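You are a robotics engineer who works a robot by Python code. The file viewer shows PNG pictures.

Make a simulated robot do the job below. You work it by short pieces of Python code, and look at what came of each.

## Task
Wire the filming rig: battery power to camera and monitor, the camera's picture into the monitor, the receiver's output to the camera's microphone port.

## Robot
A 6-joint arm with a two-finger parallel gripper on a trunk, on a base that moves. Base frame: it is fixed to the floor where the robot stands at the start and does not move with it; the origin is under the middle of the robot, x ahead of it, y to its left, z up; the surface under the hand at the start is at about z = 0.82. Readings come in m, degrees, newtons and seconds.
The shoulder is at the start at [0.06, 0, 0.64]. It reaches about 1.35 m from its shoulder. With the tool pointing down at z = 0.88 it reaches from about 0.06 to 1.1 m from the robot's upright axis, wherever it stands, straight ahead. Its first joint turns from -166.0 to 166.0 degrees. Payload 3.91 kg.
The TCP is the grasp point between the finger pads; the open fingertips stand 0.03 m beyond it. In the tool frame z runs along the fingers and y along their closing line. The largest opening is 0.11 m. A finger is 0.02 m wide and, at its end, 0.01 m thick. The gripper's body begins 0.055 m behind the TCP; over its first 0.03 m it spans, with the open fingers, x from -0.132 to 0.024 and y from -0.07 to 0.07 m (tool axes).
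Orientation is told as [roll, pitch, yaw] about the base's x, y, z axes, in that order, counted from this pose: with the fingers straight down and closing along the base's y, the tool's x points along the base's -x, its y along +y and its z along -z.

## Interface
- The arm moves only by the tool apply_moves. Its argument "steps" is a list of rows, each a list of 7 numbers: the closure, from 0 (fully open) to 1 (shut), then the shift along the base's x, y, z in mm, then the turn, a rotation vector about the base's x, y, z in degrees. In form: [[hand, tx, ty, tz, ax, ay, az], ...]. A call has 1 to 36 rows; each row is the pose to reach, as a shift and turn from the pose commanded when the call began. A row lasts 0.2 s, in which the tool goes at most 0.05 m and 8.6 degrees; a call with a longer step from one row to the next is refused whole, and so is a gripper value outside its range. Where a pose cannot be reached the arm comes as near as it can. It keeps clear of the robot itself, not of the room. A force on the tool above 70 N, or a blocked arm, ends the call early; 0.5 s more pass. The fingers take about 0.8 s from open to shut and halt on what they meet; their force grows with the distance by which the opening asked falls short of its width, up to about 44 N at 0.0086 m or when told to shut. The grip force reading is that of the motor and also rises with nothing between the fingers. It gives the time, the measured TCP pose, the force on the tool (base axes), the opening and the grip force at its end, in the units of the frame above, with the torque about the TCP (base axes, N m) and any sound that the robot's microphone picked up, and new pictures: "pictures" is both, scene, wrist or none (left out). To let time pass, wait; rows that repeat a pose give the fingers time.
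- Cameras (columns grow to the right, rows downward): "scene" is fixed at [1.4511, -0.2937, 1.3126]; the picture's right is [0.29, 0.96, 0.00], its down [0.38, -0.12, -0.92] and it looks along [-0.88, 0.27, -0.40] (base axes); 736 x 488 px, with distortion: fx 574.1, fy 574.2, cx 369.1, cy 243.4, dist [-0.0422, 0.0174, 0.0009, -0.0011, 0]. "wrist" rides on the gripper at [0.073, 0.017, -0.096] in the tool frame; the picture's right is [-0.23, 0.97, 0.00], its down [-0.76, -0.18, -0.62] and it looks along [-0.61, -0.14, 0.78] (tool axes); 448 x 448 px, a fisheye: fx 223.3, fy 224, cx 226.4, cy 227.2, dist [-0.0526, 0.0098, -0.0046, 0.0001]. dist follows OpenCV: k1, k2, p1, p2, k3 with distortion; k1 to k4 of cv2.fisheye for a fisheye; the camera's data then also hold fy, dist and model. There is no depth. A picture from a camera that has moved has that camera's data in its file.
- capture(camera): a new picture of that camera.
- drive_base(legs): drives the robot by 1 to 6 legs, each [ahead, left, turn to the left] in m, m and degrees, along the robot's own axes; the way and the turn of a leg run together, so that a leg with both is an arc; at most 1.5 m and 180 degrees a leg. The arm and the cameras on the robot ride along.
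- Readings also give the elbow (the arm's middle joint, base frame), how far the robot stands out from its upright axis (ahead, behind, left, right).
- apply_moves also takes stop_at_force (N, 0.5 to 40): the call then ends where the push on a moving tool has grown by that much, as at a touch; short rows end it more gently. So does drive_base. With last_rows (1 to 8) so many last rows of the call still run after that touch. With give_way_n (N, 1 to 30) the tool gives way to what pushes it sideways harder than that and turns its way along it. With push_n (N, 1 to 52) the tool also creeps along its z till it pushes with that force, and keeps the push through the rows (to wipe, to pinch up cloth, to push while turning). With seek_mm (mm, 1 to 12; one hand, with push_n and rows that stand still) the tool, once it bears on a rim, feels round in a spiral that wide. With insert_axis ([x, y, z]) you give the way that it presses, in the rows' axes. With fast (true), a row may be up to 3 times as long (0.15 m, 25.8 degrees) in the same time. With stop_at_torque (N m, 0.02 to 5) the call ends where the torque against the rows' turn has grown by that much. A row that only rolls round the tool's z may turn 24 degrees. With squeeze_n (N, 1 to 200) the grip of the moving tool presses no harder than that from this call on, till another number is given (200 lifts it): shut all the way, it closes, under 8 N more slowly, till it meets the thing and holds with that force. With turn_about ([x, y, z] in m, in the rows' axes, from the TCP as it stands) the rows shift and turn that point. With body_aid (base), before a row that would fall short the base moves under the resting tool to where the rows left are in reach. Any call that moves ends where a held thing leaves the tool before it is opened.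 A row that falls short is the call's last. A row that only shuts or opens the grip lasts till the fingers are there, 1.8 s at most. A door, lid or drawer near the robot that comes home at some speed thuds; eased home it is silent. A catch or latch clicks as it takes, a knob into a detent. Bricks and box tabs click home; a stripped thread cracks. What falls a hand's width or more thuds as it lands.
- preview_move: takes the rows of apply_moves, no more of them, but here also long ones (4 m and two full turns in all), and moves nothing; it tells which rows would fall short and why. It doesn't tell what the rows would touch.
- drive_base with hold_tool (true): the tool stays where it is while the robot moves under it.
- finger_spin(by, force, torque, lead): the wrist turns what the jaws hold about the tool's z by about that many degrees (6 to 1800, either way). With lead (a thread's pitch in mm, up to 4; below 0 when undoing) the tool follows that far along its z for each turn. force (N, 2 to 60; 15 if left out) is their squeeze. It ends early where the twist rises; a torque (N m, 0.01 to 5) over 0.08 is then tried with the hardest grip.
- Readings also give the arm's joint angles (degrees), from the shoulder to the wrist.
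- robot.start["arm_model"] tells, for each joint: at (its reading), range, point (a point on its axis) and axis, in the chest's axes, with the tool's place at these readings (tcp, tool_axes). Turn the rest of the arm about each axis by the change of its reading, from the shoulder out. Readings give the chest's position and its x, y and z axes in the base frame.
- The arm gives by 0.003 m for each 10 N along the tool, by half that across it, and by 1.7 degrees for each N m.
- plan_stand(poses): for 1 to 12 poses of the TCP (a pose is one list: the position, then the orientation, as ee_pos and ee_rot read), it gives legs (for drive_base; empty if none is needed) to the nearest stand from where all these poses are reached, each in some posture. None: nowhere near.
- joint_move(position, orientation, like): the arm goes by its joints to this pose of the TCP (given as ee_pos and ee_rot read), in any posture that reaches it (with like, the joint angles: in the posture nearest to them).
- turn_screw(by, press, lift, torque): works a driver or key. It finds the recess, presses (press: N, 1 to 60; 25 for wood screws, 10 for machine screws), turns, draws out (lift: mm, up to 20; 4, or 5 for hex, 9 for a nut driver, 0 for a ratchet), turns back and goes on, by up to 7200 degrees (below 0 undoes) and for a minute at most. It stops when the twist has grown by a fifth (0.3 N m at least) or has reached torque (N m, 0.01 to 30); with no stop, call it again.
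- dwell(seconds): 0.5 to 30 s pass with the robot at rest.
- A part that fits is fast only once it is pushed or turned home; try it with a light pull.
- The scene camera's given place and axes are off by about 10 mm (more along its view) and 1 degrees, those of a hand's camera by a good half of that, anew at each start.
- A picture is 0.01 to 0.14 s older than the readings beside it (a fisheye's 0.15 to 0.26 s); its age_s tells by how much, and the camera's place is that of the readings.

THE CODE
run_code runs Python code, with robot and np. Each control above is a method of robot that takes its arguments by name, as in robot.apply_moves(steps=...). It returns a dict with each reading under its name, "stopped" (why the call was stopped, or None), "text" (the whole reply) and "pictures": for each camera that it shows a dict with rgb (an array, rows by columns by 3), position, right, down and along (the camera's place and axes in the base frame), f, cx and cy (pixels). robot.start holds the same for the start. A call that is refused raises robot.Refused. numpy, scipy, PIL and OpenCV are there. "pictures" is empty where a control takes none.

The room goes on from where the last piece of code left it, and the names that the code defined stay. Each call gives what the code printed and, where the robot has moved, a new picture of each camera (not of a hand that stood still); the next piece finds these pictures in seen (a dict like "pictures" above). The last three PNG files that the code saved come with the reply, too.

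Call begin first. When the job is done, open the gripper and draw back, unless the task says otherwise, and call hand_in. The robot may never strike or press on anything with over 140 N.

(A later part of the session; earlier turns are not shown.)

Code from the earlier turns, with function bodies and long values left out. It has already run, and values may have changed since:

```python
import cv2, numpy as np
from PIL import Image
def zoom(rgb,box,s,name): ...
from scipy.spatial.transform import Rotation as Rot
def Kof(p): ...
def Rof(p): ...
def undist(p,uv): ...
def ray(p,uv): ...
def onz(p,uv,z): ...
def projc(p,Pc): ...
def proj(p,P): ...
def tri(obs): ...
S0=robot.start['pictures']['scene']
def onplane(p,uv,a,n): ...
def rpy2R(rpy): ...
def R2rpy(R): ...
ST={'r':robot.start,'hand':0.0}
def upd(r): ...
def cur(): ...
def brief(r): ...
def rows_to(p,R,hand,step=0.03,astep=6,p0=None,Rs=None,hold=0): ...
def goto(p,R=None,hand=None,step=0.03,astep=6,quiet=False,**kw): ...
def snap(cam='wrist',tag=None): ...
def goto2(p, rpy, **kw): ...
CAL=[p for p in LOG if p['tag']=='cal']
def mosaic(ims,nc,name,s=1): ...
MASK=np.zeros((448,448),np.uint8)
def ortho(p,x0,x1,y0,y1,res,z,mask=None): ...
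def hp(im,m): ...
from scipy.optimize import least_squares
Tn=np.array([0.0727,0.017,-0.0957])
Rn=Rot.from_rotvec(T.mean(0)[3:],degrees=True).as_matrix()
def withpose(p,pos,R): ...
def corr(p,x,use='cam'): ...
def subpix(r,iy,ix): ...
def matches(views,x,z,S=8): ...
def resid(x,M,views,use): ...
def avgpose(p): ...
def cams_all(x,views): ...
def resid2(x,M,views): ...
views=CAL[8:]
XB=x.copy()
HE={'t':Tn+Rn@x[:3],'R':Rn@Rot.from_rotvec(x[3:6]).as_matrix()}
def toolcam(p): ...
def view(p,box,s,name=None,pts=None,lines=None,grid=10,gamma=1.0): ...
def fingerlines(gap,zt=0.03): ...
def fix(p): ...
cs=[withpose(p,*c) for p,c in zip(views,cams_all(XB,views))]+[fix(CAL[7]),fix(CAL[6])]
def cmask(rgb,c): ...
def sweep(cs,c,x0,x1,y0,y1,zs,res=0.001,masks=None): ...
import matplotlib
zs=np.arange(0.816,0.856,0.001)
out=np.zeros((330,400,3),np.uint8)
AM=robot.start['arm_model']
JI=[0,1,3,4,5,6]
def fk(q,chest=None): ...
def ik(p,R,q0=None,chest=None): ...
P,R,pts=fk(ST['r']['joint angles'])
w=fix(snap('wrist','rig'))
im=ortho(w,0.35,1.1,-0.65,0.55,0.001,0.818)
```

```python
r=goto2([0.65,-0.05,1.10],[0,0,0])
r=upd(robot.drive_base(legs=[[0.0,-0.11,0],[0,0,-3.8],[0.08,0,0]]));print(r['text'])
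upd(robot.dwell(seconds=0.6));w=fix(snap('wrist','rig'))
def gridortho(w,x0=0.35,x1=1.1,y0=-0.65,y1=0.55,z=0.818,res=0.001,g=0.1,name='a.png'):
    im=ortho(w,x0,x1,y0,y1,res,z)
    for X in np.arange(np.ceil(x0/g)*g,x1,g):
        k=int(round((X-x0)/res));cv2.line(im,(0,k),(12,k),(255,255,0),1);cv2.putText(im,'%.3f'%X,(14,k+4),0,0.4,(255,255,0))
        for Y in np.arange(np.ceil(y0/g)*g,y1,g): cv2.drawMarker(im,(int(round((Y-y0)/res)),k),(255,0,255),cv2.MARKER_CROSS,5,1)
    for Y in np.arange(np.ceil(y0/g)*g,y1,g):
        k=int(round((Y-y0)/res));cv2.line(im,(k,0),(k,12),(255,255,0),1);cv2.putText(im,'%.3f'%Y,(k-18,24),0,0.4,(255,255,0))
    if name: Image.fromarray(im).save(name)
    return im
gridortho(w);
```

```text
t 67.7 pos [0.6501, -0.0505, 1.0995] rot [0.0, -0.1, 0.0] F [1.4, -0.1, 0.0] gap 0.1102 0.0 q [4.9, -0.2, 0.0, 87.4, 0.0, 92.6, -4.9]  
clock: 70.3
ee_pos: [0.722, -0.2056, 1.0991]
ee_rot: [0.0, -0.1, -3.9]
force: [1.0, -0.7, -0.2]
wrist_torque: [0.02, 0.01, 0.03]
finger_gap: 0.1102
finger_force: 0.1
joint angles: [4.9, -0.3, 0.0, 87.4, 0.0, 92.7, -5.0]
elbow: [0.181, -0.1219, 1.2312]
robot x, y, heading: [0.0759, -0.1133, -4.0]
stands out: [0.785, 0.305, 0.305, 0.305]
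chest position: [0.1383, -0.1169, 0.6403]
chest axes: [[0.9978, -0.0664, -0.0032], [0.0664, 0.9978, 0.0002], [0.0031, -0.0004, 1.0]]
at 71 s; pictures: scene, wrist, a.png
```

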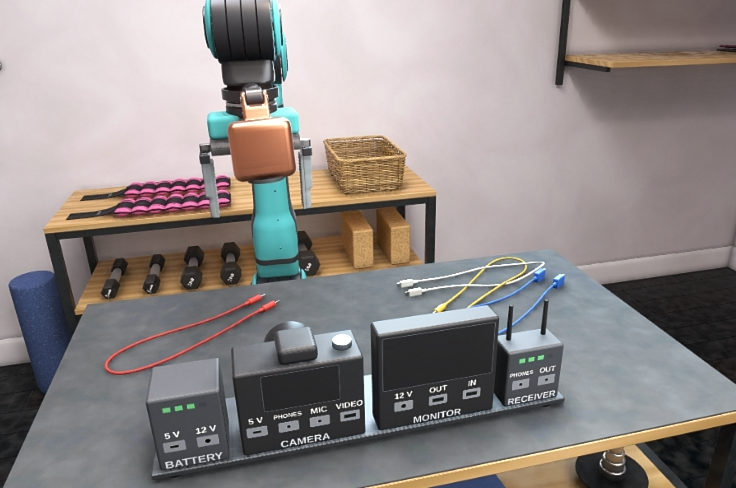

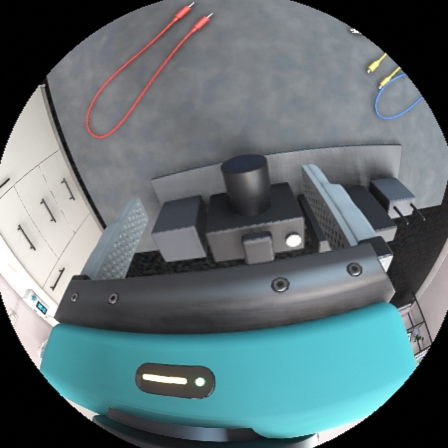

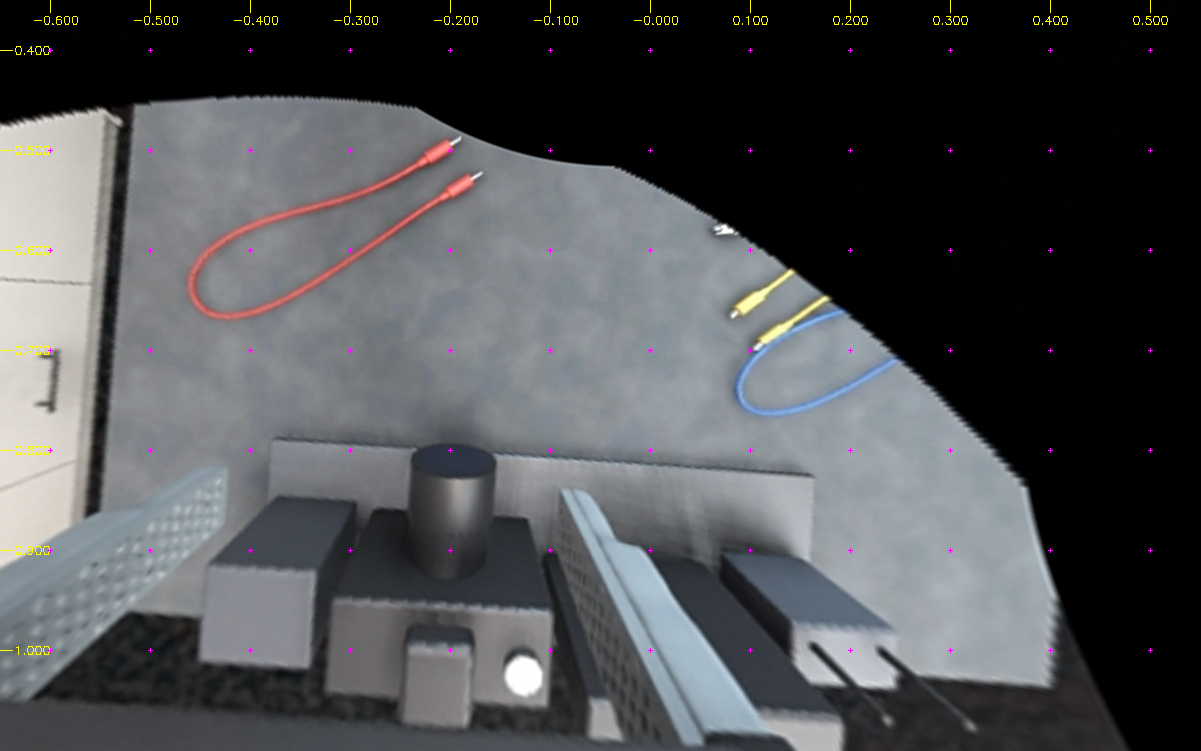

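```python
ST['cmd']=cur()
def clearance(q):
    # distance of the upper arm's axis from the table's near top edge
    _,_,pts=fk(q);a,b=pts[1],pts[3]
    e0=np.array([0.445,0,0.818]);ed=np.array([0.066,0.998,0])
    S=np.linspace(a,b,40)-e0;return np.linalg.norm(S-np.outer(S@ed,ed),axis=1).min()
def run(rows,blend=0.3,**kw):
    rows=[[float(v) for v in r] for r in rows]
    p0,Rs=ST['cmd'];r=upd(robot.apply_moves(steps=rows,**kw));ST['hand']=rows[-1][0]
    l=np.array(rows[-1]);pc=p0+l[1:4]/1000;Rc=Rot.from_rotvec(l[4:],degrees=True).as_matrix()@Rs
    pm,Rm=cur()
    if r['stopped'] or 'push_n' in kw or 'give_way_n' in kw or np.linalg.norm(pm-pc)>0.012: ST['cmd']=(pm,Rm)
    else:
        b=blend if np.linalg.norm(r['force'])<2.5 else 0
        ST['cmd']=(pc+b*(pm-pc),Rot.from_rotvec(b*Rot.from_matrix(Rm@Rc.T).as_rotvec()).as_matrix()@Rc)
    return r
def mv(p=None,R=None,hand=None,step=0.025,astep=6,hold=2,about=None,quiet=False,blend=0.3,**kw):
    """straight move of the tool point `about` (tool frame; default TCP) to p"""
    if hand is None: hand=ST['hand']
    ab=np.zeros(3) if about is None else np.array(about,float)
    p0,Rs=ST['cmd']
    if R is None: R=Rs
    elif np.array(R).shape==(3,): R=rpy2R(R)
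    a0=p0+Rs@ab; p=a0 if p is None else np.array(p,float)
    e0=R2rpy(Rs);e1=R2rpy(R)
    rv=Rot.from_matrix(R@Rs.T).as_rotvec(degrees=True)
    big=abs(e1[2]-e0[2])>20
    ang=np.linalg.norm(e1-e0)*1.1 if big else np.linalg.norm(rv)
    n=int(max(1,np.ceil((np.linalg.norm(p-a0)+np.radians(ang)*np.linalg.norm(ab))/step),np.ceil(ang/astep)))
    path=[]
    for i in range(1,n+1):
        f=i/n;Ri=rpy2R(e0+(e1-e0)*f) if big else Rot.from_rotvec(rv*f,degrees=True).as_matrix()@Rs
        path.append((a0+(p-a0)*f-Ri@ab,Ri))
    return follow(path,hand,hold,quiet,blend,**kw)
def follow(path,hand=None,hold=2,quiet=False,blend=0.3,**kw):
    if hand is None: hand=ST['hand']
    q=np.array(ST['r']['joint angles'],float)
    for k,(P,R) in enumerate(path):
        if k%3 and k!=len(path)-1: continue
        q,e=ik(P,R,q)
        if e>1 or clearance(q)<0.085 or abs(q[5])>114.5 or abs(q[6])>171 or abs(q[4])>163 or q[3]>146:
            raise RuntimeError('bad pose %s %s q=%s clr=%.3f e=%.1f'%(P,R2rpy(R),q,clearance(q),e))
    path=list(path)+[path[-1]]*hold
    while path:
        p0,Rs=ST['cmd'];rows=[]
        for P,R in path[:36]:
            rv=Rot.from_matrix(R@Rs.T).as_rotvec(degrees=True)
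            if np.linalg.norm(rv)>160: break
            rows.append([hand,*((P-p0)*1000),*rv])
        path=path[len(rows):]
        r=run(rows,blend=0 if path else blend,**kw)
        if r['stopped']: break
    if not quiet or r['stopped']: brief(r)
    return r
def rel(d,**kw): return mv(ST['cmd'][0]+np.array(d),**kw)
def gap2hand(g): return float(np.clip(1-g/0.11,0,1))
def grip(h,n=3,**kw):
    r=run([[h,0,0,0,0,0,0]]*n,blend=0,**kw);brief(r);return r
def look(tag=None,t=0.5):
    upd(robot.dwell(seconds=t));return fix(snap('wrist',tag))
def fmean(t=1.0): return np.array(upd(robot.dwell(seconds=t))['force'])
mv([0.66,-0.06,0.87],[0,0,0],hand=1.0)
w=look();F0=fmean();print(F0)
r=rel([0,0,-0.03],step=0.0015,stop_at_force=3,hold=0);print(r['text'])
F=fmean();w2=look();print(F,w2['tcp'][0],ST['r']['ee_pos'])
tc=toolcam(w);view(w,(160,130,280,270),7,'a.png',lines=[proj(tc,l) for l in fingerlines(0.0)]);
```

```text
t 74.6 pos [0.6622, -0.06, 0.8712] rot [0.2, 0.2, 0.1] F [0.1, -0.2, 0.0] gap 0.0002 33.4 q [-9.9, -4.4, 0.0, 115.8, 0.2, 68.6, 5.8]  
[-0.4 -1.1 -0.3]
t 79.9 pos [0.6618, -0.0613, 0.8491] rot [0.2, 0.2, 0.1] F [-0.4, 0.1, 0.1] gap 0.0002 34.1 q [-9.7, -4.0, 0.0, 117.7, 0.3, 66.3, 5.6] STOP stopped in row 17: the force on the tool changed by as much as was asked; the commanded pose now lies on the row's line, as far along as the tool got
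clock: 79.9
ee_pos: [0.6618, -0.0613, 0.8491]
ee_rot: [0.2, 0.2, 0.1]
force: [-0.4, 0.1, 0.1]
wrist_torque: [-0.02, -0.04, 0.0]
finger_gap: 0.0002
finger_force: 34.1
joint angles: [-9.7, -4.0, 0.0, 117.7, 0.3, 66.3, 5.6]
elbow: [0.1419, -0.1174, 1.2373]
joints allow a turn about the tool's z of: [160.0, -170.0]
robot x, y, heading: [0.0759, -0.1133, -4.0]
stands out: [0.716, 0.305, 0.305, 0.305]
chest position: [0.138, -0.1165, 0.6403]
chest axes: [[0.9978, -0.0664, -0.0026], [0.0664, 0.9978, -0.0003], [0.0026, 0.0002, 1.0]]
stopped in row 17: the force on the tool changed by as much as was asked; the commanded pose now lies on the row's line, as far along as the tool got
[ 0.2 -0.6  0.3] [ 0.6618 -0.0605  0.8498] [0.6618, -0.0614, 0.8491]
at 81 s; pictures: scene, wrist, a.png
```

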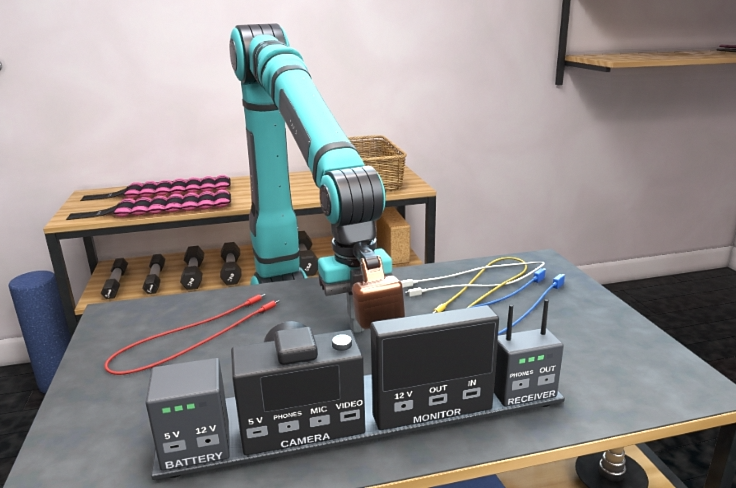

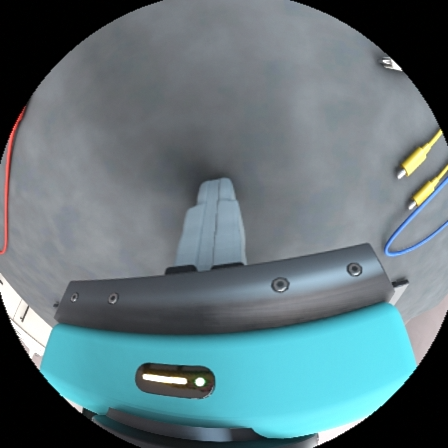

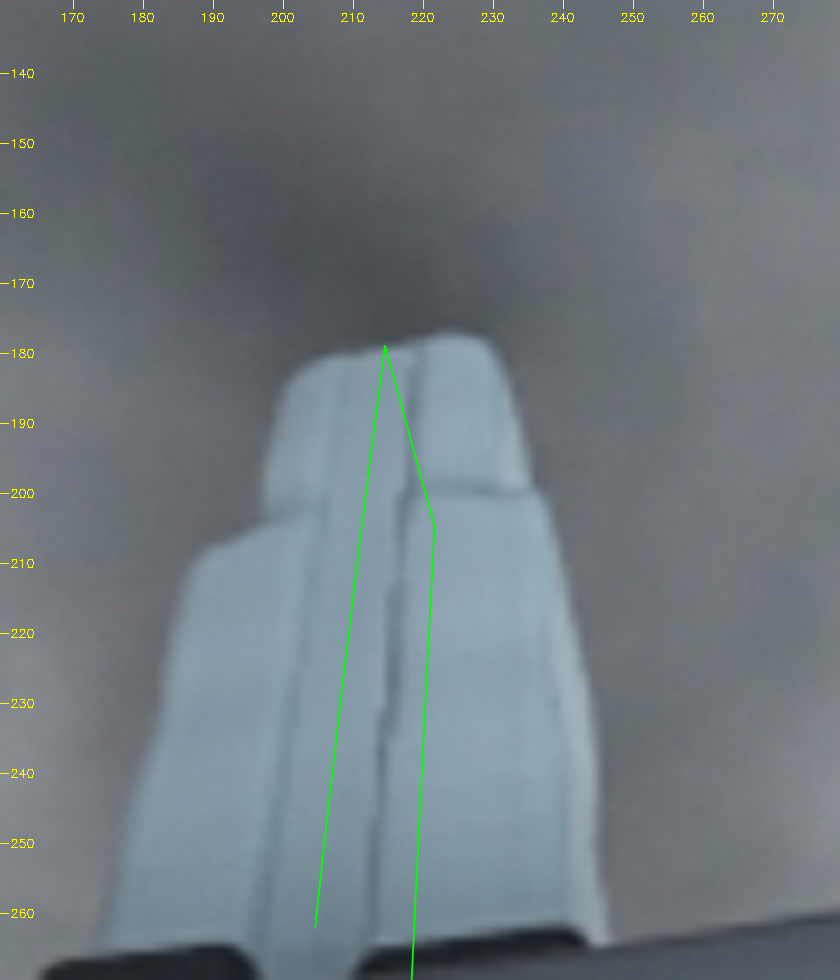

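```python
for i in range(4):
    rel([0,0,-0.0005],quiet=True,blend=0);F=fmean(0.8);w=fix(snap());print(ST['cmd'][0][2],ST['r']['ee_pos'][2],w['tcp'][0][2],F)
    if F[2]>4: break
rel([0,0,0.03]);mv([0.66,-0.06,1.06],hand=0)
for p,e in [([1.04,-0.32,0.90],[0,0,100]),([1.04,-0.15,0.90],[0,0,100]),([1.05,0.05,0.90],[0,0,100]),([1.05,-0.1,0.88],[0,-20,110])]:
    q,er=ik(np.array(p),rpy2R(e));print(q,er,clearance(q))
```

```text
0.8486 0.8491 0.8497981048209569 [-0.4  1.   0.4]
0.8481000000000001 0.8491 0.8498031313885478 [ 0.5 -0.3  0.6]
0.8476000000000001 0.849 0.8491471825802066 [ 0.3 -2.   3.4]
0.8471000000000002 0.849 0.8491347095824867 [-1.  -2.   4.5]
t 88.4 pos [0.6612, -0.0591, 0.8779] rot [0.1, 0.2, 0.2] F [-0.1, 1.0, -0.7] gap 0.0002 34.0 q [-9.9, -4.9, 0.0, 115.6, 0.1, 69.3, 5.9]  
t 90.5 pos [0.6601, -0.0598, 1.0636] rot [0.1, 0.2, 0.2] F [0.1, 0.4, -0.5] gap 0.11 0.1 q [-10.0, -6.7, 0.0, 97.9, 0.1, 88.9, 6.0]  
[   8.8877   34.8824    0.       59.4948    0.0321   85.6328 -112.6925] 3.5202118755258274e-13 0.12178515365536602
[  -1.6811   32.2069    0.       63.9454    0.0348   83.8528 -102.1251] 2.657761845852095e-10 0.13484796438694607
[-14.133   35.188    0.      58.9592   0.0363  85.8517 -89.672 ] 9.91117928642283e-10 0.12288970860711909
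[  -0.7897   36.5065    0.       60.1019   18.3882   91.4214 -113.8525] 6.894926564601756e-13 0.11041686220058523
at 90 s; pictures: scene, wrist
```

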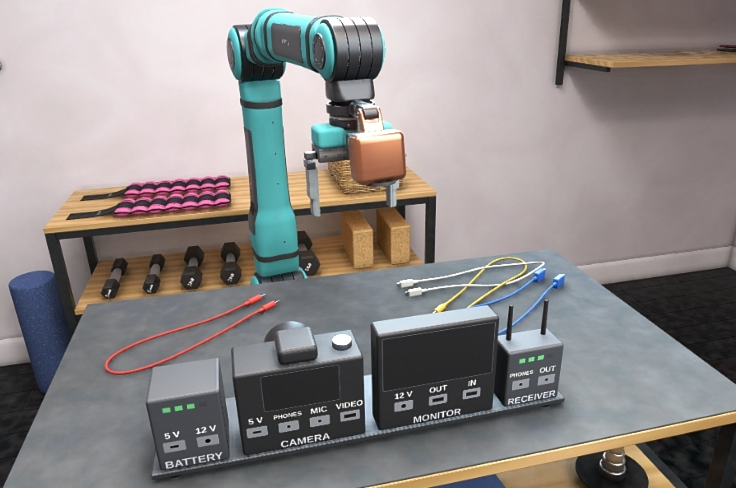

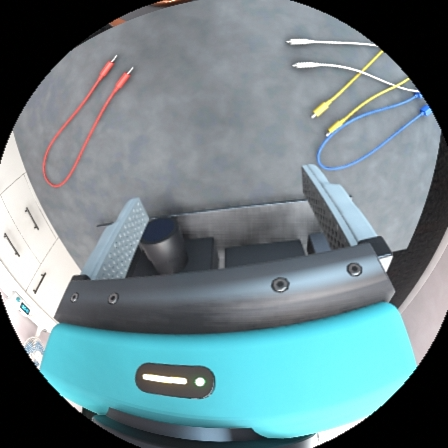

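```python
ZT=0.819
mv([0.85,-0.35,1.06],[0,0,90],hand=0.0)
mv([1.03,-0.35,1.05],[0,0,100],hand=0.0)
mv([1.03,-0.33,0.90])
RV=[look('rig')]
for y in(-0.22,-0.11,0.0,0.10):
    mv([1.035+0.066*(y+0.33),y,0.885],[0,0,105]);RV.append(look('rig'))
mosaic([view(p,(0,0,330,280),2,grid=50) for p in RV[:4]],2,'a.png');view(RV[4],(0,0,330,280),3,'b.png',grid=50);
```

```text
t 95.2 pos [0.8484, -0.3502, 1.0584] rot [-0.1, -0.2, 89.8] F [0.6, -0.2, 0.0] gap 0.11 0.1 q [14.5, 15.0, 0.0, 72.8, 0.2, 92.0, -108.2]  
t 97.4 pos [1.0309, -0.3516, 1.0507] rot [-0.2, -0.3, 99.9] F [-0.2, 0.2, 0.0] gap 0.11 0.0 q [11.0, 37.4, 0.0, 38.4, 0.4, 103.8, -114.7]  
t 99.6 pos [1.0278, -0.3285, 0.8989] rot [-0.2, -0.3, 99.9] F [0.5, -0.3, -0.1] gap 0.11 0.2 q [9.7, 32.9, 0.0, 62.3, 0.3, 84.5, -113.4]  
t 102.5 pos [1.045, -0.2194, 0.8836] rot [0.0, 0.3, 104.8] F [0.4, -0.3, 0.2] gap 0.11 0.1 q [2.6, 32.4, 0.0, 64.6, -0.2, 82.4, -111.2]  
t 104.8 pos [1.0515, -0.1093, 0.8847] rot [0.2, 0.0, 105.3] F [0.0, 0.2, -0.8] gap 0.11 0.0 q [-4.3, 32.7, 0.0, 64.0, -0.1, 83.2, -104.7]  
t 107.2 pos [1.0555, 0.0014, 0.885] rot [0.2, 0.1, 105.3] F [-0.6, -0.2, 0.1] gap 0.11 0.0 q [-11.1, 34.1, 0.0, 61.6, -0.1, 84.1, -97.9]  
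t 109.1 pos [1.0634, 0.1022, 0.884] rot [0.2, 0.1, 105.3] F [-0.8, -0.5, 0.8] gap 0.11 0.0 q [-17.1, 37.4, 0.0, 56.0, -0.1, 86.5, -91.9]
at 110 s; pictures: scene, wrist, a.png, b.png
```

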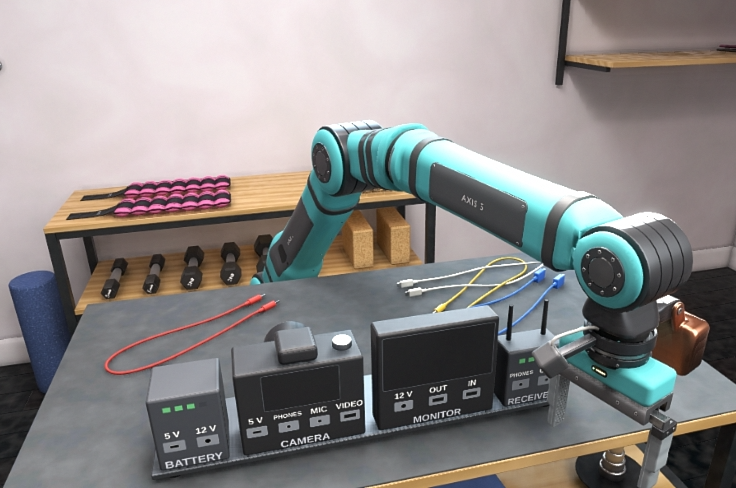

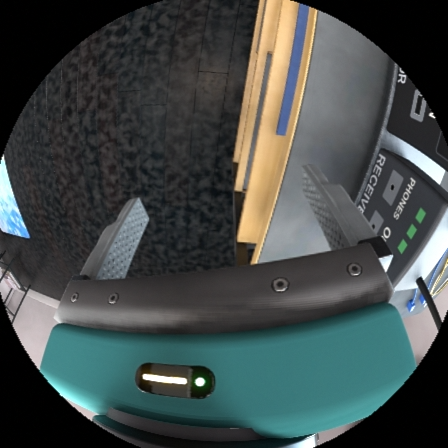

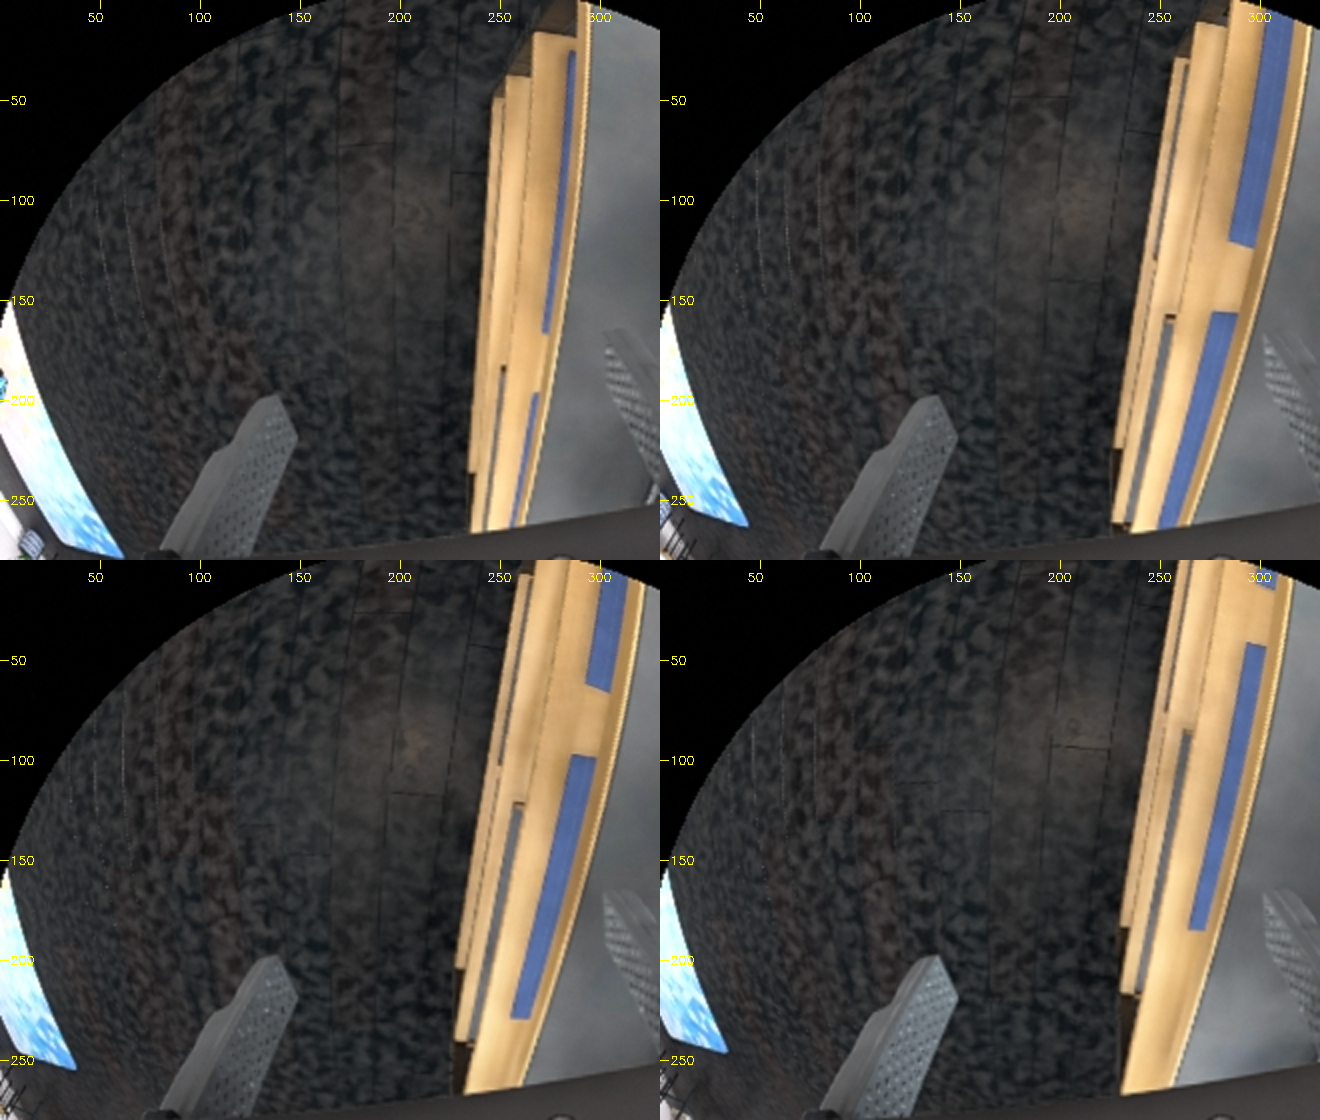

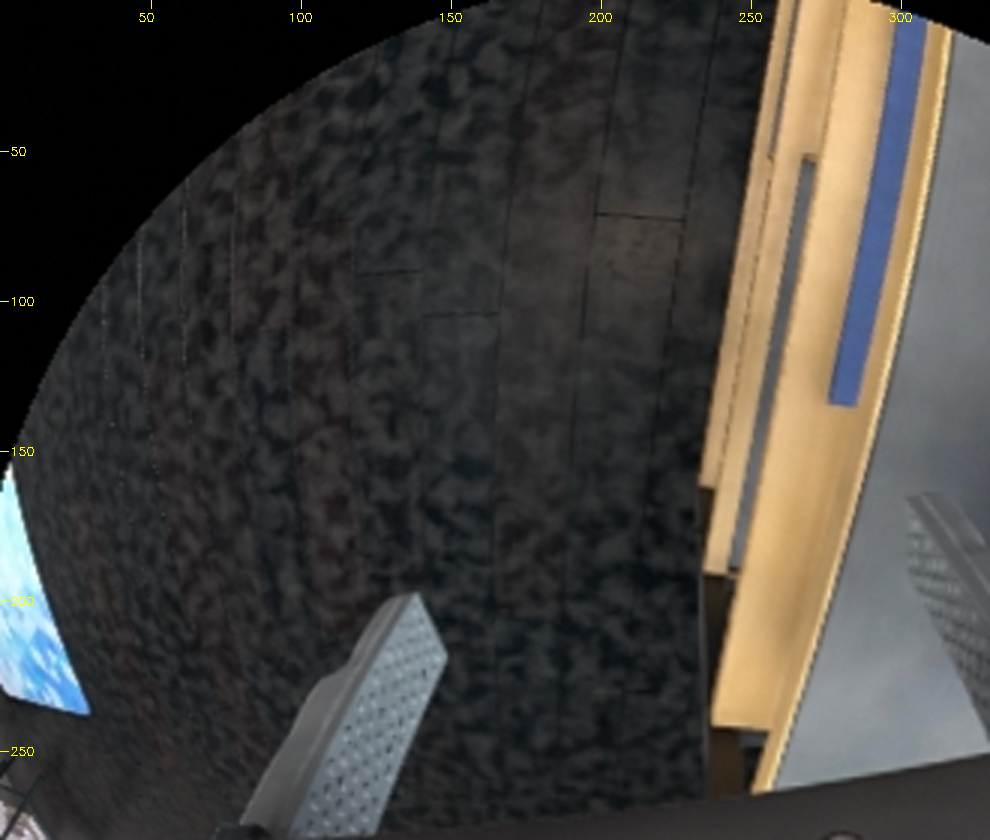

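```python
FA={'o':np.array([0.936,-0.1,0.0]),'yaw':-3.8}
def fax():
    a=np.radians(FA['yaw']);n=np.array([np.cos(a),np.sin(a),0]);u=np.array([-np.sin(a),np.cos(a),0]);return n,u
def F2W(d,u,z):
    n,uu=fax();return FA['o']+np.multiply.outer(d,n)+np.multiply.outer(u,uu)+np.multiply.outer(z,[0,0,1.])
def W2F(P):
    n,uu=fax();Q=np.array(P)-FA['o'];return np.stack([Q@n,Q@uu,Q[...,2]],-1)
def faceimg(p,u0,u1,z0,z1,res,d=0,ticks=0.02):
    us=np.arange(u0,u1-1e-9,res);zs=np.arange(z1,z0+1e-9,-res);U,Z=np.meshgrid(us,zs)
    uv=proj(p,F2W(np.full(U.size,d),U.ravel(),Z.ravel())).astype(np.float32).reshape(*U.shape,2)
    im=cv2.remap(p['rgb'],uv[...,0],uv[...,1],cv2.INTER_CUBIC)
    if ticks:
        for u in np.arange(np.ceil(u0/ticks)*ticks,u1,ticks):
            k=int(round((u-u0)/res));cv2.line(im,(k,0),(k,6),(255,255,0),1);cv2.putText(im,'%d'%round(u*1000),(k-12,17),0,0.35,(255,255,0))
        for z in np.arange(np.ceil(z0/ticks)*ticks,z1,ticks):
            k=int(round((z1-z)/res));cv2.line(im,(0,k),(6,k),(255,255,0),1);cv2.putText(im,'%d'%round(z*1000),(8,k+4),0,0.35,(255,255,0))
    return im
mosaic([faceimg(p,-0.3,0.26,0.83,0.91,0.0004) for p in RV+[S0]],1,'a.png')
```

```text
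at 110 s; pictures: a.png
```

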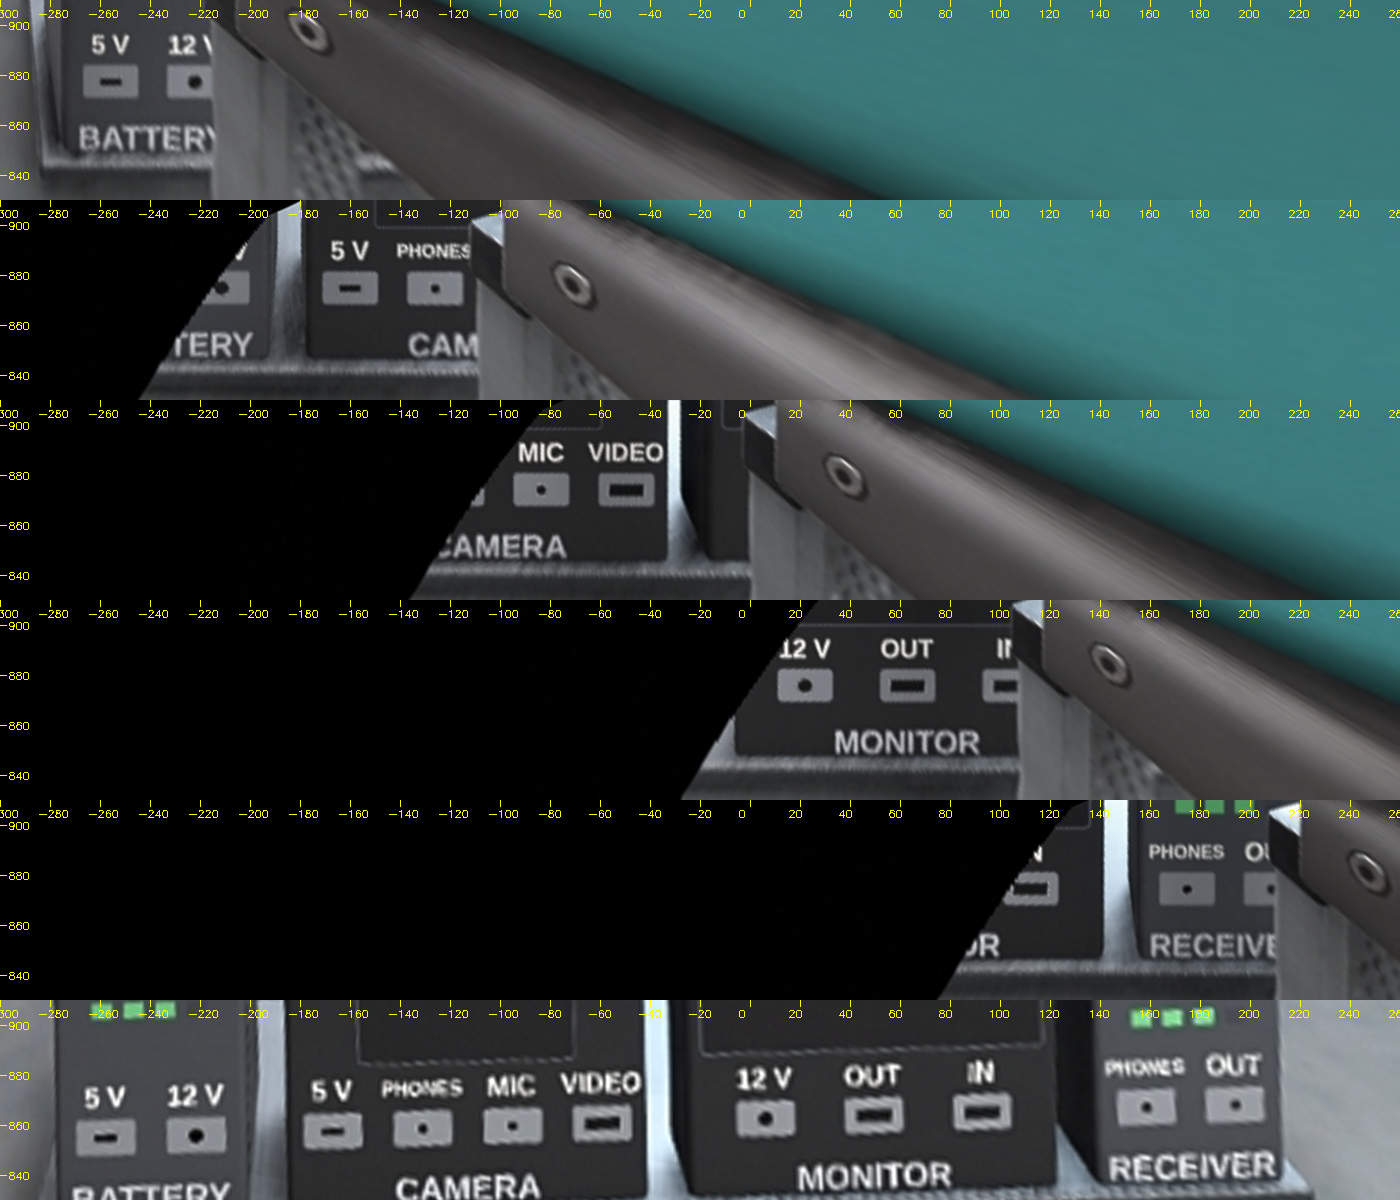

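```python
for y in(0.17,0.06,-0.05,-0.16,-0.27,-0.35):
    mv([1.05+0.066*(y+0.33),y,0.865],[0,0,110],hand=gap2hand(0.004),quiet=True);RV.append(look('rig'))
mv([1.04,-0.35,0.88],[0,0,0],quiet=True);mv([1.02,-0.36,0.87],[0,0,-112],quiet=True)
for y in(-0.36,-0.27,-0.16,-0.05,0.06):
    mv([1.02+0.066*(y+0.33),y,0.87],[0,0,-112]);RV.append(look('rig'))
FA['o'][0]=0.924
mosaic([faceimg(p,-0.3,0.26,0.845,0.89,0.0004) for p in RV[5:]],1,'a.png')
```

```text
Traceback (most recent call last):
  File "code19", line 3, in <module>
    mv([1.05+0.066*(y+0.33),y,0.865],[0,0,110],hand=gap2hand(0.004),quiet=True);RV.append(look('rig'))
    ~~^^^^^^^^^^^^^^^^^^^^^^^^^^^^^^^^^^^^^^^^^^^^^^^^^^^^^^^^^^^^^^^^^^^^^^^^^
  File "code15", line 35, in mv
    return follow(path,hand,hold,quiet,blend,**kw)
  File "code15", line 43, in follow
    raise RuntimeError('bad pose %s %s q=%s clr=%.3f e=%.1f'%(P,R2rpy(R),q,clearance(q),e))
RuntimeError: bad pose [1.083 0.17  0.865] [  0.   0. 110.] q=[-20.5626  42.7631   0.      49.0431   0.0348  87.9872 -93.2351] clr=0.082 e=0.0
at 110 s; pictures: none, as the robot has not moved
```

```python
for y in(0.15,0.06,-0.05,-0.16,-0.27,-0.35):
    mv([1.02+0.066*(y+0.33),y,0.865],[0,0,108],hand=gap2hand(0.004),quiet=True);RV.append(look('rig'))
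mv([1.04,-0.35,0.88],[0,0,0],quiet=True);mv([1.02,-0.36,0.87],[0,0,-112],quiet=True)
for y in(-0.36,-0.27,-0.16,-0.05,0.06):
    mv([1.02+0.066*(y+0.33),y,0.87],[0,0,-112]);RV.append(look('rig'))
FA['o'][0]=0.924
mosaic([faceimg(p,-0.3,0.26,0.845,0.89,0.0004) for p in RV[5:]],1,'a.png')
```

```text
t 131.5 pos [1.0164, -0.3587, 0.8708] rot [-0.3, -0.2, -111.9] F [-0.9, -0.4, -0.8] gap 0.0043 0.0 q [11.6, 32.8, 0.0, 65.4, -0.2, 81.8, 96.5]  
t 133.3 pos [1.0233, -0.2706, 0.8692] rot [0.1, 0.2, -112.0] F [0.1, -0.5, -0.1] gap 0.0043 0.0 q [6.2, 31.0, 0.0, 68.6, 0.2, 80.0, 101.9]  
t 135.3 pos [1.0285, -0.1623, 0.8698] rot [0.1, -0.1, -112.0] F [-0.1, 0.3, 0.7] gap 0.0043 0.0 q [-0.9, 30.3, 0.0, 69.7, 0.0, 79.6, 109.1]  
t 137.3 pos [1.0419, -0.0483, 0.8716] rot [0.1, -0.1, -112.0] F [0.2, 0.7, 0.1] gap 0.0043 0.0 q [-8.1, 31.8, 0.0, 66.9, -0.1, 80.9, 116.3]  
t 140.0 pos [1.0467, 0.0597, 0.8703] rot [0.1, 0.0, -112.0] F [-0.3, 0.4, -0.5] gap 0.0043 0.0 q [-14.8, 34.0, 0.0, 63.4, 0.0, 82.2, 123.0]
at 141 s; pictures: scene, wrist, a.png
```

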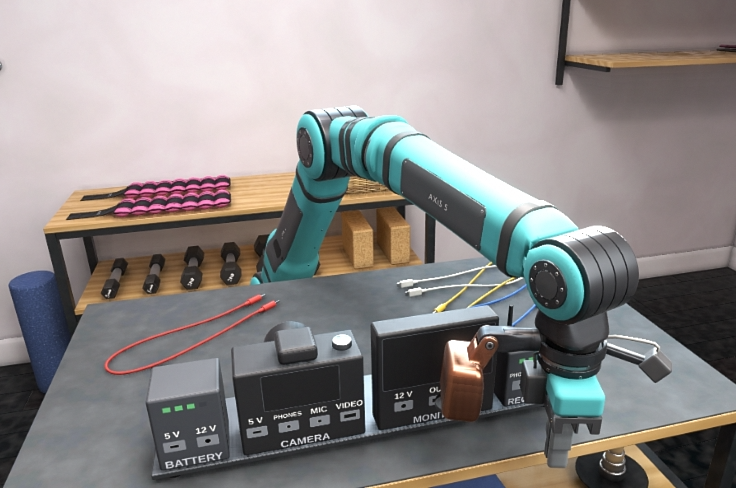

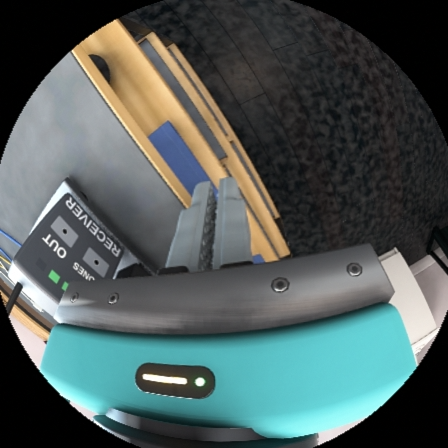

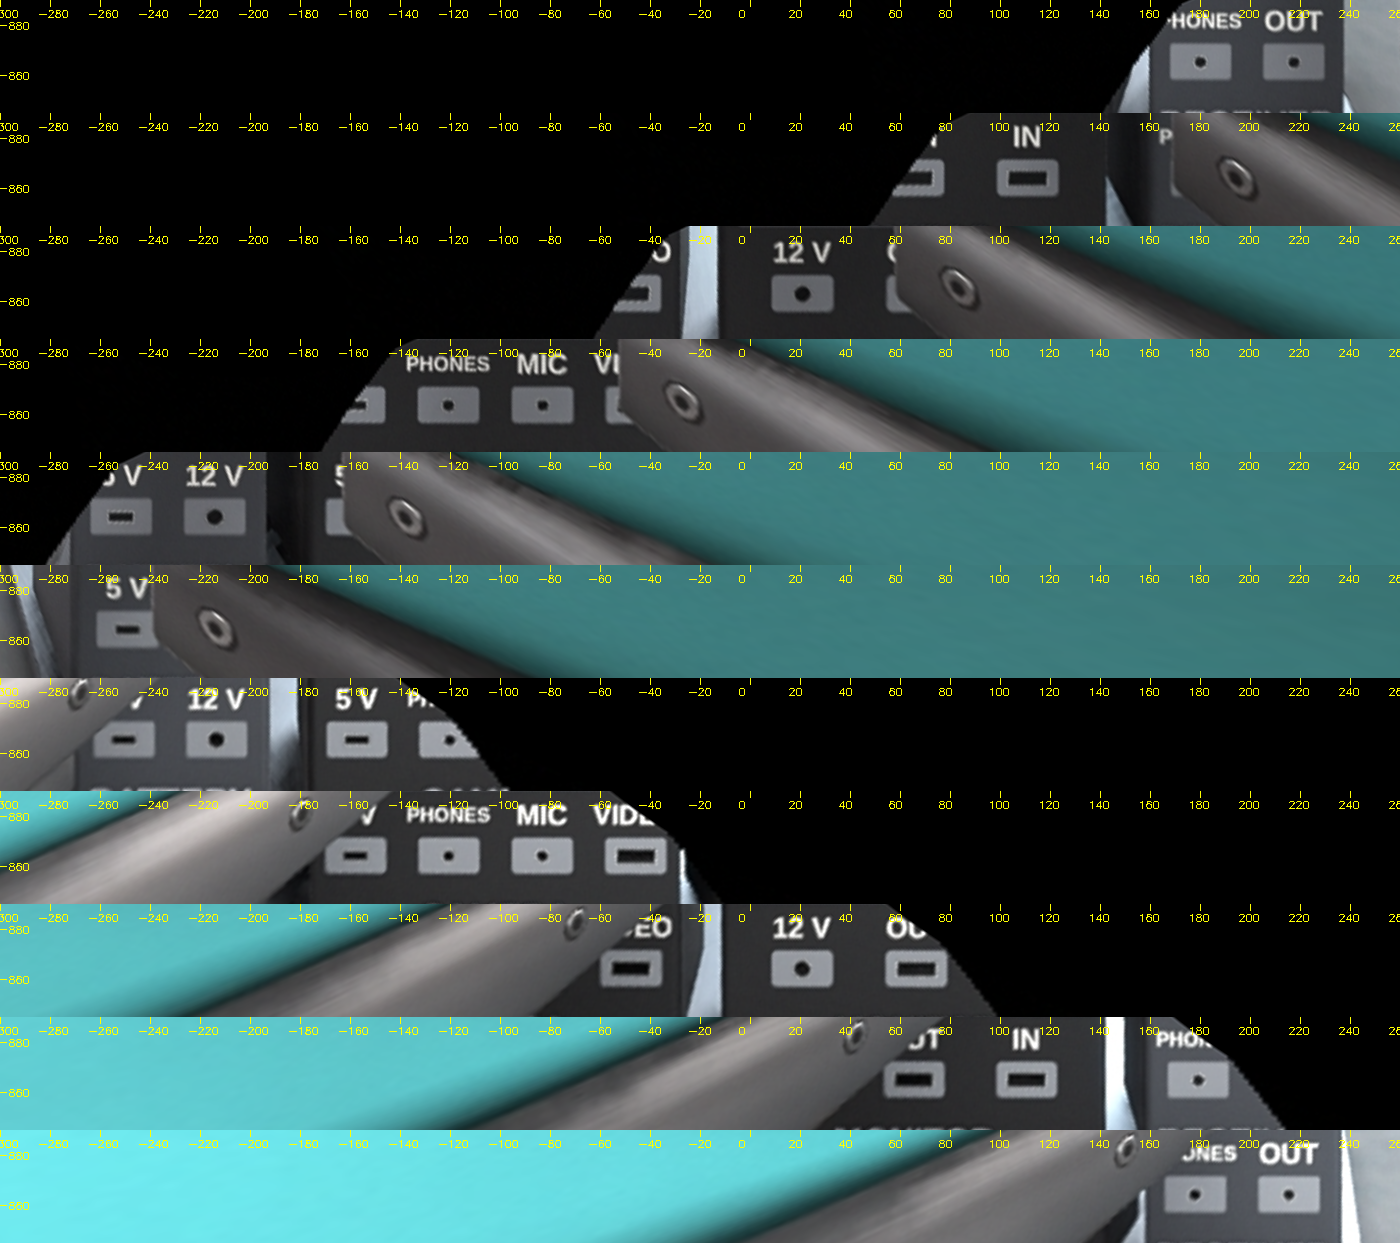

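```python
PU=dict(b5=-0.2505,b12=-0.2135,c5=-0.1575,cph=-0.1205,cmic=-0.083,cvid=-0.046,m12=0.021,mout=0.066,min=0.111,rph=0.179,rout=0.2165)
PZ=0.8645
def findhole(p,u,z,d=0,ru=0.004):
    res=0.0002;u0,u1,z0,z1=u-0.02,u+0.02,z-0.014,z+0.014
    im=faceimg(p,u0,u1,z0,z1,res,d,ticks=0).astype(np.float32).mean(2)
    T_=np.zeros((90,140),np.float32);T_[10:80,10:130]=1;T_[35:55,50:90]=0.3
    r=cv2.matchTemplate(im,T_,cv2.TM_CCOEFF_NORMED);iy,ix=np.unravel_index(r.argmax(),r.shape)
    sub=im[iy+18:iy+72,ix+18:ix+122];bg=np.percentile(sub,75);lo=sub.min()
    w=np.clip((bg-sub)/(bg-lo+1e-6)-0.35,0,0.4)
    if w.sum()==0: return None,0
    Y,X=np.mgrid[:sub.shape[0],:sub.shape[1]]
    cx=(w*X).sum()/w.sum()+ix+18;cy=(w*Y).sum()/w.sum()+iy+18
    return (u0+cx*res,z1-cy*res),r.max()
OB=[]
for k,p in enumerate(RV):
    for n,u in PU.items():
        uv=proj(p,F2W(0,u,PZ))
        if np.hypot(*(uv-[226,227]))>218 or uv[1]>300: continue
        h,sc_=findhole(p,u,PZ)
        if sc_>0.78: OB.append((k,n,proj(p,F2W(0,*h))));print(k,n,np.round(np.array(h)*1000,1),round(sc_,2))
names=list(PU)
def rs(x):
    o=[];a=np.radians(x[1]);n=np.array([np.cos(a),np.sin(a),0]);uu=np.array([-np.sin(a),np.cos(a),0]);O=np.array([x[0],-0.1,x[2]])
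    E=x[14:].reshape(-1,6)
    for k,nm,uv in OB:
        p=RV[k];q=withpose(p,p['position']+E[k,:3],Rot.from_rotvec(E[k,3:]).as_matrix()@Rof(p))
        o.append((proj(q,O+uu*x[3+names.index(nm)])-uv)/0.25)
    return np.r_[np.concatenate(o),(E[:,:3]/0.0006).ravel(),(E[:,3:]/np.radians(0.1)).ravel()]
s=least_squares(rs,np.r_[0.924,-3.8,PZ,list(PU.values()),np.zeros(6*len(RV))],x_scale=0.001,loss='soft_l1')
x=s.x;sd=np.sqrt(np.diag(np.linalg.inv(s.jac.T@s.jac)));print(x[:14],sd[:4],np.abs(s.fun).max(),np.diff(x[3:14]))
FA['o'][0]=x[0];FA['yaw']=x[1];PZ=x[2];PU=dict(zip(names,x[3:14]))
PORT={n:F2W(0,u,PZ) for n,u in PU.items()};print(PORT)
```

```text
0 b5 [-250.6  863.5] 0.84
1 c5 [-157.  864.] 0.9
1 cph [-119.4  863.8] 0.89
2 cmic [-83.9 863.2] 0.9
3 m12 [ 21.1 864.6] 0.89
4 rph [179.3 863.3] 0.87
5 rph [180.  865.3] 0.88
5 rout [217.4 865.2] 0.86
7 m12 [ 20.8 863. ] 0.86
8 cph [-120.8  863.6] 0.9
8 cmic [-83.1 863.6] 0.89
9 b12 [-214.3  864.2] 0.79
10 b5 [-249.2  864.3] 0.81
11 b5 [-251.   865.6] 0.79
11 b12 [-213.6  865.5] 0.81
11 c5 [-157.4  865.4] 0.91
12 c5 [-158.1  864.3] 0.86
12 cph [-120.7  864.2] 0.9
12 cmic [-83.2 864.2] 0.9
13 m12 [ 20.7 864.2] 0.87
15 rph [177.8 864.3] 0.85
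15 rout [215.4 864.3] 0.87
Traceback (most recent call last):
  File "code21", line 31, in <module>
    x=s.x;sd=np.sqrt(np.diag(np.linalg.inv(s.jac.T@s.jac)));print(x[:14],sd[:4],np.abs(s.fun).max(),np.diff(x[3:14]))
                             ~~~~~~~~~~~~~^^^^^^^^^^^^^^^
numpy.linalg.LinAlgError: Singular matrix
at 141 s; pictures: none, as the robot has not moved
```

```python
HOLE=dict(b5=(9,3),c5=(9,3),b12=(5,5),m12=(5,5),cvid=(15,5),mout=(15,5),min=(15,5),cph=(3.5,3.5),cmic=(3.5,3.5),rph=(3.5,3.5),rout=(3.5,3.5))
def findhole(p,nm,d=0,u=None,z=None):
    u=PU[nm] if u is None else u;z=PZ if z is None else z
    res=0.0002;u0,u1,z0,z1=u-0.02,u+0.02,z-0.015,z+0.015
    im=faceimg(p,u0,u1,z0,z1,res,d,ticks=0).astype(np.float32).mean(2)
    T_=np.full((91,141),0.2,np.float32);T_[10:81,10:131]=1;a,b=[int(v*2.5) for v in HOLE[nm]];T_[45-b:46+b,70-a:71+a]=0.1
    T_=cv2.GaussianBlur(T_,(0,0),3)
    r=cv2.matchTemplate(im,T_,cv2.TM_CCOEFF_NORMED);iy,ix=np.unravel_index(r.argmax(),r.shape)
    if min(iy,ix)==0 or iy==r.shape[0]-1 or ix==r.shape[1]-1: return None,0
    fy,fx=subpix(r,iy,ix)
    return (u0+(fx+70)*res,z1-(fy+45)*res),r.max()
OB=[]
for k,p in enumerate(RV):
    for n,u in PU.items():
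        uv=proj(p,F2W(0,u,PZ))
        if np.hypot(*(uv-[226,227]))>218 or uv[1]>300: continue
        h,sc_=findhole(p,n)
        if sc_>0.9: OB.append((k,n,proj(p,F2W(0,*h))));print(k,n,np.round(np.array(h)*1000,1),round(sc_,2),end=' | ')
s=least_squares(rs,np.r_[0.924,-3.8,PZ,list(PU.values()),np.zeros(6*len(RV))],x_scale=0.001,loss='soft_l1')
x=s.x;sd=np.sqrt(np.diag(np.linalg.pinv(s.jac.T@s.jac)));print();print(x[:14],sd[:4],np.abs(s.fun).max(),np.diff(x[3:14]))
FA['o'][0]=x[0];FA['yaw']=x[1];PZ=x[2];PU=dict(zip(names,x[3:14]))
PORT={n:F2W(0,u,PZ) for n,u in PU.items()};print(PORT)
mosaic([faceimg(RV[k],PU[n]-0.016,PU[n]+0.016,PZ-0.01,PZ+0.01,0.00005,ticks=0) for k,n in[(6,'min'),(14,'min'),(12,'cvid'),(2,'cvid'),(9,'b5'),(11,'c5')]],2,'a.png')
```

```text
0 b5 [-250.4  863.7] 0.95 | 1 c5 [-156.9  864.2] 0.98 | 1 cph [-119.4  864.1] 0.99 | 2 cmic [-83.9 863.4] 0.98 | 2 cvid [-46.3 863.2] 0.98 | 3 m12 [ 21.1 864.7] 0.98 | 3 mout [ 66.5 864.6] 0.98 | 4 rph [179.2 863.6] 0.97 | 5 rph [180.  865.6] 0.97 | 5 rout [217.3 865.4] 0.96 | 6 min [110.8 864.2] 0.97 | 7 m12 [ 20.8 863.2] 0.97 | 8 cph [-120.9  863.8] 0.98 | 8 cmic [-83.1 863.8] 0.98 | 9 b12 [-214.2  864.3] 0.93 | 10 b5 [-249.5  864.3] 0.92 | 11 b5 [-250.3  865.5] 0.91 | 11 b12 [-213.5  865.6] 0.94 | 11 c5 [-157.3  865.5] 0.99 | 12 c5 [-157.8  864.3] 0.95 | 12 cph [-120.6  864.3] 0.99 | 12 cmic [-83.2 864.3] 0.99 | 13 cvid [-47.7 864.4] 0.97 | 13 m12 [ 20.7 864.4] 0.98 | 14 mout [ 65.5 865.1] 0.97 | 14 min [110.5 865.1] 0.99 | 15 rph [178.1 864.5] 0.95 | 15 rout [215.5 864.4] 0.97 | 
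[ 0.9254 -3.8222  0.8654 -0.2505 -0.2139 -0.1579 -0.121  -0.0839 -0.0469  0.0208  0.0658  0.1105  0.1789  0.2159] [0.0004 0.0905 0.0003 0.0004] 1.6211395302723617 [0.0366 0.056  0.0369 0.0371 0.037  0.0677 0.045  0.0447 0.0685 0.037 ]
{'b5': array([ 0.9087, -0.35  ,  0.8654]), 'b12': array([ 0.9111, -0.3134,  0.8654]), 'c5': array([ 0.9148, -0.2575,  0.8654]), 'cph': array([ 0.9173, -0.2207,  0.8654]), 'cmic': array([ 0.9198, -0.1837,  0.8654]), 'cvid': array([ 0.9222, -0.1468,  0.8654]), 'm12': array([ 0.9267, -0.0793,  0.8654]), 'mout': array([ 0.9297, -0.0344,  0.8654]), 'min': array([0.9327, 0.0102, 0.8654]), 'rph': array([0.9373, 0.0785, 0.8654]), 'rout': array([0.9397, 0.1154, 0.8654])}
at 141 s; pictures: a.png
```

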